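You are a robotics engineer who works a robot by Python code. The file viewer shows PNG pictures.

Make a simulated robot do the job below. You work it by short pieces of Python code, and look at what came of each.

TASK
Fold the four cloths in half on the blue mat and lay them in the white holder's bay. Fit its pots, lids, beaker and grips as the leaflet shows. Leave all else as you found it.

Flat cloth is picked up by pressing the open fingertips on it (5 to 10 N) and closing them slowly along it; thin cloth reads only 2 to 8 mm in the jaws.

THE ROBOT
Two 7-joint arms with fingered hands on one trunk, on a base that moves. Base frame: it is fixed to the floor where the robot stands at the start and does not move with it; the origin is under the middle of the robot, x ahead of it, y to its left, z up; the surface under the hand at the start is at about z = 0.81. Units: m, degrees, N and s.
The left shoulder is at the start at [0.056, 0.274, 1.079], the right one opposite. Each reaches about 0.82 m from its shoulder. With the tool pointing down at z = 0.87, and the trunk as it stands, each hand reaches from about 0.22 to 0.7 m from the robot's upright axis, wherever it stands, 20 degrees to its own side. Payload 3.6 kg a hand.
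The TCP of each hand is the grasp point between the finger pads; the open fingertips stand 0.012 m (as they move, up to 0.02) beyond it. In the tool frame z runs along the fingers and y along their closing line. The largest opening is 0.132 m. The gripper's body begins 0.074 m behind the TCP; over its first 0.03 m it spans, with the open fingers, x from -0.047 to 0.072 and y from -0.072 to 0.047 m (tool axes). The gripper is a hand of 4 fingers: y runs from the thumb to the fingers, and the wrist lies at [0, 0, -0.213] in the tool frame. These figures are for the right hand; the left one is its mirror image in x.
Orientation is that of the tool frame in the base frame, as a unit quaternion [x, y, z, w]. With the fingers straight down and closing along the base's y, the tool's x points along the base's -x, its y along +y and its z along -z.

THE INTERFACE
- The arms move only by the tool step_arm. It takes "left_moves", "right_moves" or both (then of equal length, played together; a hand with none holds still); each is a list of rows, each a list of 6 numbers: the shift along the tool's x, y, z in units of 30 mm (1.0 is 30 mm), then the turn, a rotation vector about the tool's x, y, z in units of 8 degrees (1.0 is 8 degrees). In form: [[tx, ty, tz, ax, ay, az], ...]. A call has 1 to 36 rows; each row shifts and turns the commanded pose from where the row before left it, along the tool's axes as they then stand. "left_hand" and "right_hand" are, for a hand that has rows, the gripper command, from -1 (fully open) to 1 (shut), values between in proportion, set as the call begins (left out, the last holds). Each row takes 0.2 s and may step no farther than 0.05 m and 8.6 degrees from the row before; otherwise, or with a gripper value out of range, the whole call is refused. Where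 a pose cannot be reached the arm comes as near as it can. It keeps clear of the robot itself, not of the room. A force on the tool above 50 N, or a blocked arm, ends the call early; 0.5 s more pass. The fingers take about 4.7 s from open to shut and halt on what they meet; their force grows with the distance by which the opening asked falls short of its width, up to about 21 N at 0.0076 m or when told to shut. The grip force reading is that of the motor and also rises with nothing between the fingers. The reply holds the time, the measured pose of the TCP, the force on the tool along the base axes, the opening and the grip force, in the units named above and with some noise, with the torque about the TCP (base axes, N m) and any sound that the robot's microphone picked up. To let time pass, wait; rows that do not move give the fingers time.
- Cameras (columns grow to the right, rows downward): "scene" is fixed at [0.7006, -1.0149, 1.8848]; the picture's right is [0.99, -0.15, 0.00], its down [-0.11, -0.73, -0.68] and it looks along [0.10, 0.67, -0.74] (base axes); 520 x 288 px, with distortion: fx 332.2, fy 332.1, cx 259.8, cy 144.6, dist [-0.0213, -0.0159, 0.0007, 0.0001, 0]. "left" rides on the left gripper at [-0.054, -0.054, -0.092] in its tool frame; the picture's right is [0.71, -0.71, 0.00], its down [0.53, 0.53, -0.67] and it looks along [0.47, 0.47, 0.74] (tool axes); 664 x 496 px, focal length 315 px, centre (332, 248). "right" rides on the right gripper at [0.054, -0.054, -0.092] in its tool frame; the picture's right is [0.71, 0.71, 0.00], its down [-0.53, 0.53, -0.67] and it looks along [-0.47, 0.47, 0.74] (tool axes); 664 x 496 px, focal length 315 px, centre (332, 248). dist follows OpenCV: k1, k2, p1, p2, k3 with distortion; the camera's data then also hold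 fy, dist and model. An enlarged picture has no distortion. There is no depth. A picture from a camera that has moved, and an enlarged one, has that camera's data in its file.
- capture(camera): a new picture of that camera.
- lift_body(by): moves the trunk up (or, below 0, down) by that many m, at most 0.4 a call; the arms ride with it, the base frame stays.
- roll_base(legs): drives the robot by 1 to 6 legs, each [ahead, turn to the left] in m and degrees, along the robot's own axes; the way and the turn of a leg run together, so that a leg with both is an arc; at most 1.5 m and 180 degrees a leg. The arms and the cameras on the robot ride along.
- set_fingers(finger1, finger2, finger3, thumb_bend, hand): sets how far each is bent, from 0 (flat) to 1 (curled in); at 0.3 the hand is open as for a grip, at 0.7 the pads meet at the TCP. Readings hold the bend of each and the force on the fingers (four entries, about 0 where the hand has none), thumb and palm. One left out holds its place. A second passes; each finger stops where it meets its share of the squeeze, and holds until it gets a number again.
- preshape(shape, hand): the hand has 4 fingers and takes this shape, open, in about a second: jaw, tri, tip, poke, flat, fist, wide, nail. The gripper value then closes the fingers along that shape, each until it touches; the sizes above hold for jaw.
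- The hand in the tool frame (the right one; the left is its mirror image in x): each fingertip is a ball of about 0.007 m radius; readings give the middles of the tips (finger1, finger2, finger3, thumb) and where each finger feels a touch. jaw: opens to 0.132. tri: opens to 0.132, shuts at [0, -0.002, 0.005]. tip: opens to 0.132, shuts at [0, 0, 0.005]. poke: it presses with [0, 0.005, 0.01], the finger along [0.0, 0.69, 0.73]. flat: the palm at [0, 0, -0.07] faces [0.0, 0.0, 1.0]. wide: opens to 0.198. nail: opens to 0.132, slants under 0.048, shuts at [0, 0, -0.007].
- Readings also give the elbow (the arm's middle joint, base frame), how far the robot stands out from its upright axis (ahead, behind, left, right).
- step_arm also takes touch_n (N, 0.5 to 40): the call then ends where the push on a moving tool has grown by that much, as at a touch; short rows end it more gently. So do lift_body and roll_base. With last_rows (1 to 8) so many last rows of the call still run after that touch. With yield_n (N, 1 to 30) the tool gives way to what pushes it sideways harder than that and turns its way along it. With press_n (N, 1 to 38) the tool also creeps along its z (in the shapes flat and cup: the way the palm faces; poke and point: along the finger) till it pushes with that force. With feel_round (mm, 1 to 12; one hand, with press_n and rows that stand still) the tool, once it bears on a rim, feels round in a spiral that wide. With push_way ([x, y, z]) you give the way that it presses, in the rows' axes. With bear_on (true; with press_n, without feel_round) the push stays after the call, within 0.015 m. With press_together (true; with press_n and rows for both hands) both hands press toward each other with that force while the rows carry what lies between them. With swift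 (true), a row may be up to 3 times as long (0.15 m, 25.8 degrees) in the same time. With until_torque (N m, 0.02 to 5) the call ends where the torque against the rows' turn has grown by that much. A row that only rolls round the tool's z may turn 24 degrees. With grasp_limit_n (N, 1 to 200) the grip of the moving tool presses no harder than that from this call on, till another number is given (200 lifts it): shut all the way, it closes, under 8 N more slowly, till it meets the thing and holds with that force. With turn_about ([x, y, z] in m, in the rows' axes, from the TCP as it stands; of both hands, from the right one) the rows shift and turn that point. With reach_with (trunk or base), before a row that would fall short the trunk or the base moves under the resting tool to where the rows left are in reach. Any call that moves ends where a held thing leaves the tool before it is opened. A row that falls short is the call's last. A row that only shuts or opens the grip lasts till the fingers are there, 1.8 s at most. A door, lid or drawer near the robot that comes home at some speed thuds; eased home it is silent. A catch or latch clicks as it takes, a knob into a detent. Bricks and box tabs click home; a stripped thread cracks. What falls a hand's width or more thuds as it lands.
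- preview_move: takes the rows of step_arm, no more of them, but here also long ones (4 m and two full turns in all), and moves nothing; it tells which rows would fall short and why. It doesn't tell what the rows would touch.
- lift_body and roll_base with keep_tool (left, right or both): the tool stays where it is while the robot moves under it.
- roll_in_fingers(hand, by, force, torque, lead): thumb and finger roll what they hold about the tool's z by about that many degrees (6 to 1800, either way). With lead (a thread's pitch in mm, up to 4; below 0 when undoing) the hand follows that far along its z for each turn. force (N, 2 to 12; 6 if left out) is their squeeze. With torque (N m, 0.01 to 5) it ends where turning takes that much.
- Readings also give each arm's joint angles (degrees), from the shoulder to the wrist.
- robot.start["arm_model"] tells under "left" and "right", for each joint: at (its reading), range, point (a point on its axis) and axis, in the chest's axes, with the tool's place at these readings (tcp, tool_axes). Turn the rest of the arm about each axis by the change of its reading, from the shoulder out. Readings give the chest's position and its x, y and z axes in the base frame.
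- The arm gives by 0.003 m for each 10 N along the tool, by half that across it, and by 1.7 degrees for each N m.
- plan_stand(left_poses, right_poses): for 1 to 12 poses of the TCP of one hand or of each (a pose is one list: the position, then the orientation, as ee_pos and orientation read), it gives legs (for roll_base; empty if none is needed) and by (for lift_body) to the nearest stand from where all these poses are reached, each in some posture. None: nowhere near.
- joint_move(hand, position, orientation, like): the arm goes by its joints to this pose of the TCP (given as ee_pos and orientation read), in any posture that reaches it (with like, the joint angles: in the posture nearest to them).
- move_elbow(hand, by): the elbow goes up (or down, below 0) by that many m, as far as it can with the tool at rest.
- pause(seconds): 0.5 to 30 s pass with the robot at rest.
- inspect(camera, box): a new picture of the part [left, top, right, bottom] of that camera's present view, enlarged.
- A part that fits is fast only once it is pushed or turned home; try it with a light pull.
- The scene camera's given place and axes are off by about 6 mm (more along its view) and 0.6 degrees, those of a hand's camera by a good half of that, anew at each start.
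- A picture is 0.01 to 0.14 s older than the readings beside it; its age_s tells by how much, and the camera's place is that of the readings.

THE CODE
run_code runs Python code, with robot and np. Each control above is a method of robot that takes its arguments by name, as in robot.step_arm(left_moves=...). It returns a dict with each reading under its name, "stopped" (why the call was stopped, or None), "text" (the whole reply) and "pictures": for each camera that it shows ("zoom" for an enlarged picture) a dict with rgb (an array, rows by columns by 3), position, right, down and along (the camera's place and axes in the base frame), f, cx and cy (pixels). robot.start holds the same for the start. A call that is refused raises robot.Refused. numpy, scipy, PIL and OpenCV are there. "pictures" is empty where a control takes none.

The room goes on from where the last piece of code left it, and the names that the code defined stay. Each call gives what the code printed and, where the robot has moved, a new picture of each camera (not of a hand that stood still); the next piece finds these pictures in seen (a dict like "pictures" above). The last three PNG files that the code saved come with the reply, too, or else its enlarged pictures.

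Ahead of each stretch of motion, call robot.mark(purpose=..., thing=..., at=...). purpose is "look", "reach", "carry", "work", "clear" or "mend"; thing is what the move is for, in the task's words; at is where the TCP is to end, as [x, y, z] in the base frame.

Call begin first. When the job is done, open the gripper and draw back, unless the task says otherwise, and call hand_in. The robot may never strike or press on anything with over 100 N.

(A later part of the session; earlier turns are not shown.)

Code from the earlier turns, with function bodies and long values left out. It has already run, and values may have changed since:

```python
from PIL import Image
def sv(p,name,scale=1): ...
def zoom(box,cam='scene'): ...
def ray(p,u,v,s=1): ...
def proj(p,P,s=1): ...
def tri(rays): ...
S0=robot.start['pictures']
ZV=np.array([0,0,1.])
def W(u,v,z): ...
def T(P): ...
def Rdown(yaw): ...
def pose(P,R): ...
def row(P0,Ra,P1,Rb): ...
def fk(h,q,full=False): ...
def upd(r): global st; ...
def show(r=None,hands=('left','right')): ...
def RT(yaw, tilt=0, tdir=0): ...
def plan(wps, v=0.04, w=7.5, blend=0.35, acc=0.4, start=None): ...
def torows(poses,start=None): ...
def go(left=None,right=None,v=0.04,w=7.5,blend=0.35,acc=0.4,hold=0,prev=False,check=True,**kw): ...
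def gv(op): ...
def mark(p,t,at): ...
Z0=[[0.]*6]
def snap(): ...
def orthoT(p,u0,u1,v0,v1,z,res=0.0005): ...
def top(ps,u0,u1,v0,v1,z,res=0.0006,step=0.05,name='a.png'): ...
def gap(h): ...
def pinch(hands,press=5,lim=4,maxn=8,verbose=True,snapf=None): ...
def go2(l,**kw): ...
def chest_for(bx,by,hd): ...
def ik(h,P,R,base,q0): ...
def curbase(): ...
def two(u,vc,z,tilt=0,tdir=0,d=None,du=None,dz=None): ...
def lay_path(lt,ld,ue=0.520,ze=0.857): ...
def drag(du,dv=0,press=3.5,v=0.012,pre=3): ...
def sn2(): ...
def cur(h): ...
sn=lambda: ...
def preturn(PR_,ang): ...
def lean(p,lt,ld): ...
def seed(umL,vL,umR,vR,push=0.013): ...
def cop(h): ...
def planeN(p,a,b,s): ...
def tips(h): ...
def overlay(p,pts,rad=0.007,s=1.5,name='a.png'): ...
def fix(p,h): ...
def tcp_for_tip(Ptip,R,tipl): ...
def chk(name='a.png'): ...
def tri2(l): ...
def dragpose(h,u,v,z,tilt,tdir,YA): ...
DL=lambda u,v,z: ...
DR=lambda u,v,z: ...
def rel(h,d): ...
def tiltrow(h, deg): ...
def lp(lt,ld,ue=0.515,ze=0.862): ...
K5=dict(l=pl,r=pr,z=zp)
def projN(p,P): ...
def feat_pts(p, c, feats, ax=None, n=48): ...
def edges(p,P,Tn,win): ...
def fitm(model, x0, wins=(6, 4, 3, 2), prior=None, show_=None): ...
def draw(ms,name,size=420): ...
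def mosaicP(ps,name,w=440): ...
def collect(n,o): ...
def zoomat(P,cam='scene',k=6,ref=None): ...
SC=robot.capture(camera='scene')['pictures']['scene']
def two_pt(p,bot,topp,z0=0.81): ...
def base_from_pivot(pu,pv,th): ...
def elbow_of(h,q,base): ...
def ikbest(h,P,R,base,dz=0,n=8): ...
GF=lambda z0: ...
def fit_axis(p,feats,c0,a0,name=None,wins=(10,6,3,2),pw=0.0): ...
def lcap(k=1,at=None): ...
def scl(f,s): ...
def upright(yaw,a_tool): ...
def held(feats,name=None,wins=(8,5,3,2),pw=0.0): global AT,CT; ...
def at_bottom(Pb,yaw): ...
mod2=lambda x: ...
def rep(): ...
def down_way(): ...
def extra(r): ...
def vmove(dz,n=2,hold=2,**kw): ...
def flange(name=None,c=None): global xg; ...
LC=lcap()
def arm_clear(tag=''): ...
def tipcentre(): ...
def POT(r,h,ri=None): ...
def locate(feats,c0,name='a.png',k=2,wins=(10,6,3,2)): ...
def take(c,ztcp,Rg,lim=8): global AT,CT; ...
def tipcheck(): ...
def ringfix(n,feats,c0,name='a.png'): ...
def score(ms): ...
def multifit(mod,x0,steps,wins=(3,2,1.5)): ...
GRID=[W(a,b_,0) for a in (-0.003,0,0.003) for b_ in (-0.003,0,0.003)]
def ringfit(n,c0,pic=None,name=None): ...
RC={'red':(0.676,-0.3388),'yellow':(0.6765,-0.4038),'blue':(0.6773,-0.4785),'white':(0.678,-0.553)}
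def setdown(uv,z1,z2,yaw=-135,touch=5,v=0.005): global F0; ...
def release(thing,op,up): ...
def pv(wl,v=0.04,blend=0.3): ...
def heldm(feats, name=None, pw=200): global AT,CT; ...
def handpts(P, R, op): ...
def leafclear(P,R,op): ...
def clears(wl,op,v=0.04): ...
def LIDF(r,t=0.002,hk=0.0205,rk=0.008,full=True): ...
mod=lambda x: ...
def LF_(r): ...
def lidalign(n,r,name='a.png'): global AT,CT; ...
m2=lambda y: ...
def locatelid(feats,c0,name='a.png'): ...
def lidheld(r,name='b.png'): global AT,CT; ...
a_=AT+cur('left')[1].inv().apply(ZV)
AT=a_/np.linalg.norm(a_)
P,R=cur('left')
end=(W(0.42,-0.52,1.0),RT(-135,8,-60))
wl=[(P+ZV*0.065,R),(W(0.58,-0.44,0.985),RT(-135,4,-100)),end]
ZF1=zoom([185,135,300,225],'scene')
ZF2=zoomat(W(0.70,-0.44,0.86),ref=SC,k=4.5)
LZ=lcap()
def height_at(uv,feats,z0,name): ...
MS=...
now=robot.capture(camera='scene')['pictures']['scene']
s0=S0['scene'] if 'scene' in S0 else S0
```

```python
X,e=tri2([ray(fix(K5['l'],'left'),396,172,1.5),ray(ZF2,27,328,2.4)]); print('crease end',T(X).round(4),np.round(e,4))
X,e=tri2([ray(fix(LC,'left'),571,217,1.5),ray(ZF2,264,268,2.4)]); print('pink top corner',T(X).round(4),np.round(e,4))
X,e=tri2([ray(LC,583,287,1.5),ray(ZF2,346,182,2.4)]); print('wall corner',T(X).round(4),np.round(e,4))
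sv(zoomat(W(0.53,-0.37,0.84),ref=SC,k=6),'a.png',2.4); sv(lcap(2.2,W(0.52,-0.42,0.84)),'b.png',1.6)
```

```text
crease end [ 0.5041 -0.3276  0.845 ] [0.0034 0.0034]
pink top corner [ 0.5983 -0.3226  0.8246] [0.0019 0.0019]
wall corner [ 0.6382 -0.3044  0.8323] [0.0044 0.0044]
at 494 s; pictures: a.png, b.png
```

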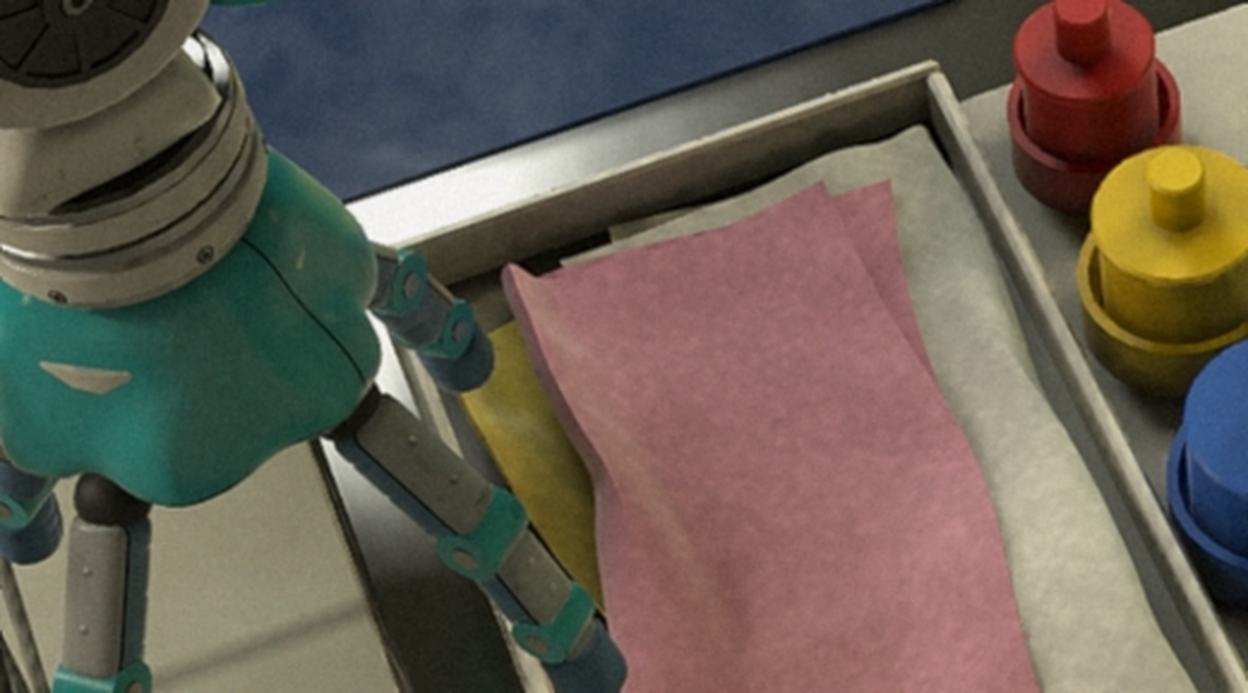

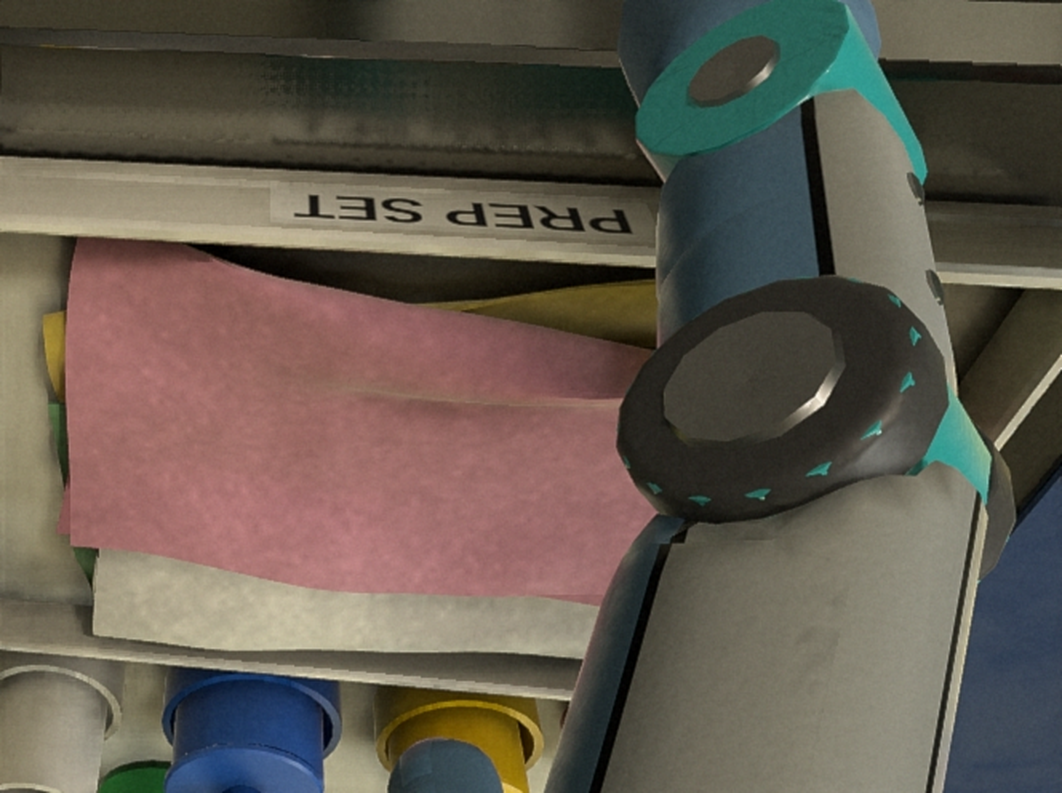

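```python
mark('clear','cloths',cur('right')[0])
r=upd(robot.step_arm(right_moves=Z0,right_hand=-1)); show()
sv(zoom([185,135,300,225],'scene'),'a.png',2.2)
```

```text
t 495.2 stopped None base [0.2211, -0.1216, -67.3] chest [0.2264, -0.1367, 1.0541]
  left T [ 0.4201 -0.52    0.9999] z [ 0.065 -0.121 -0.991] y [ 0.704 -0.698  0.132] F [ 0.5 -1.   0.4] op 0.131 gf 0.1 q [95.7, 63.7, -57.7, 124.7, -74.7, 101.4, -57.9]
  right T [-0.0735 -0.5128  0.9593] z [ 0.032 -0.083 -0.996] y [ 0.628 -0.774  0.085] F [-0.5 -0.2 -0.1] op 0.1313 gf 0.1 q [76.1, 91.2, -45.7, 141.8, 110.1, -91.4, 39.5]
at 495 s; pictures: scene, right, a.png
```

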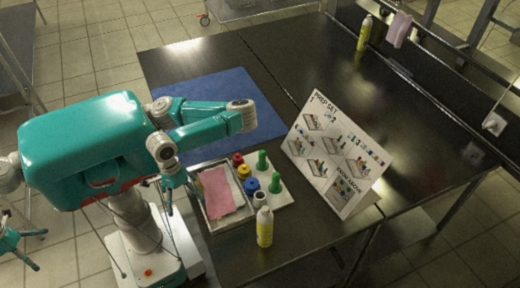

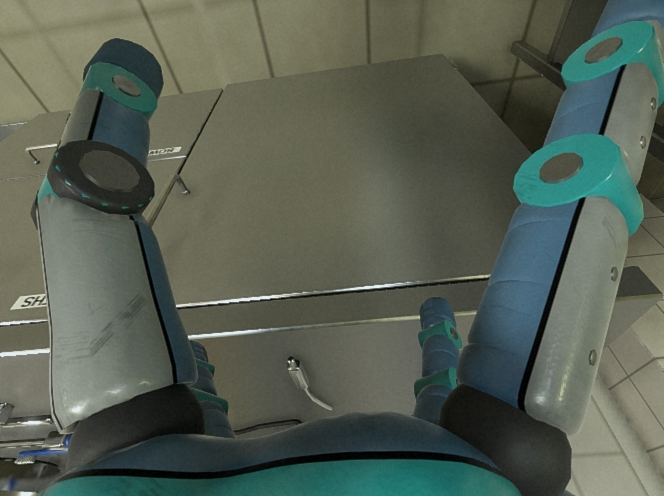

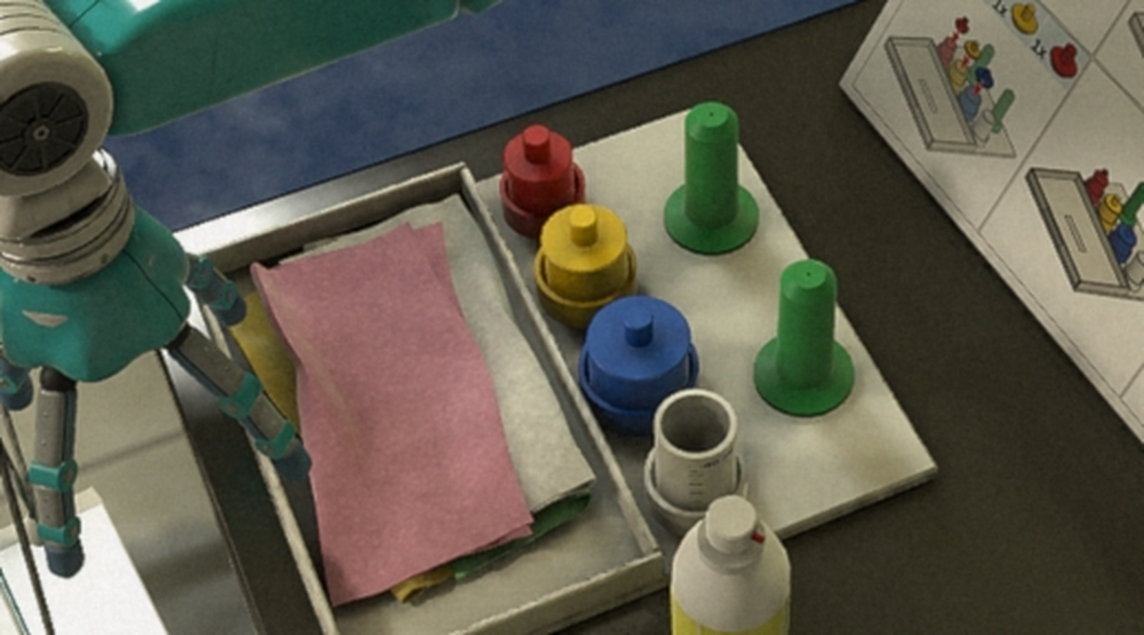

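Request:
hand_in()

```text
Handed in.
```

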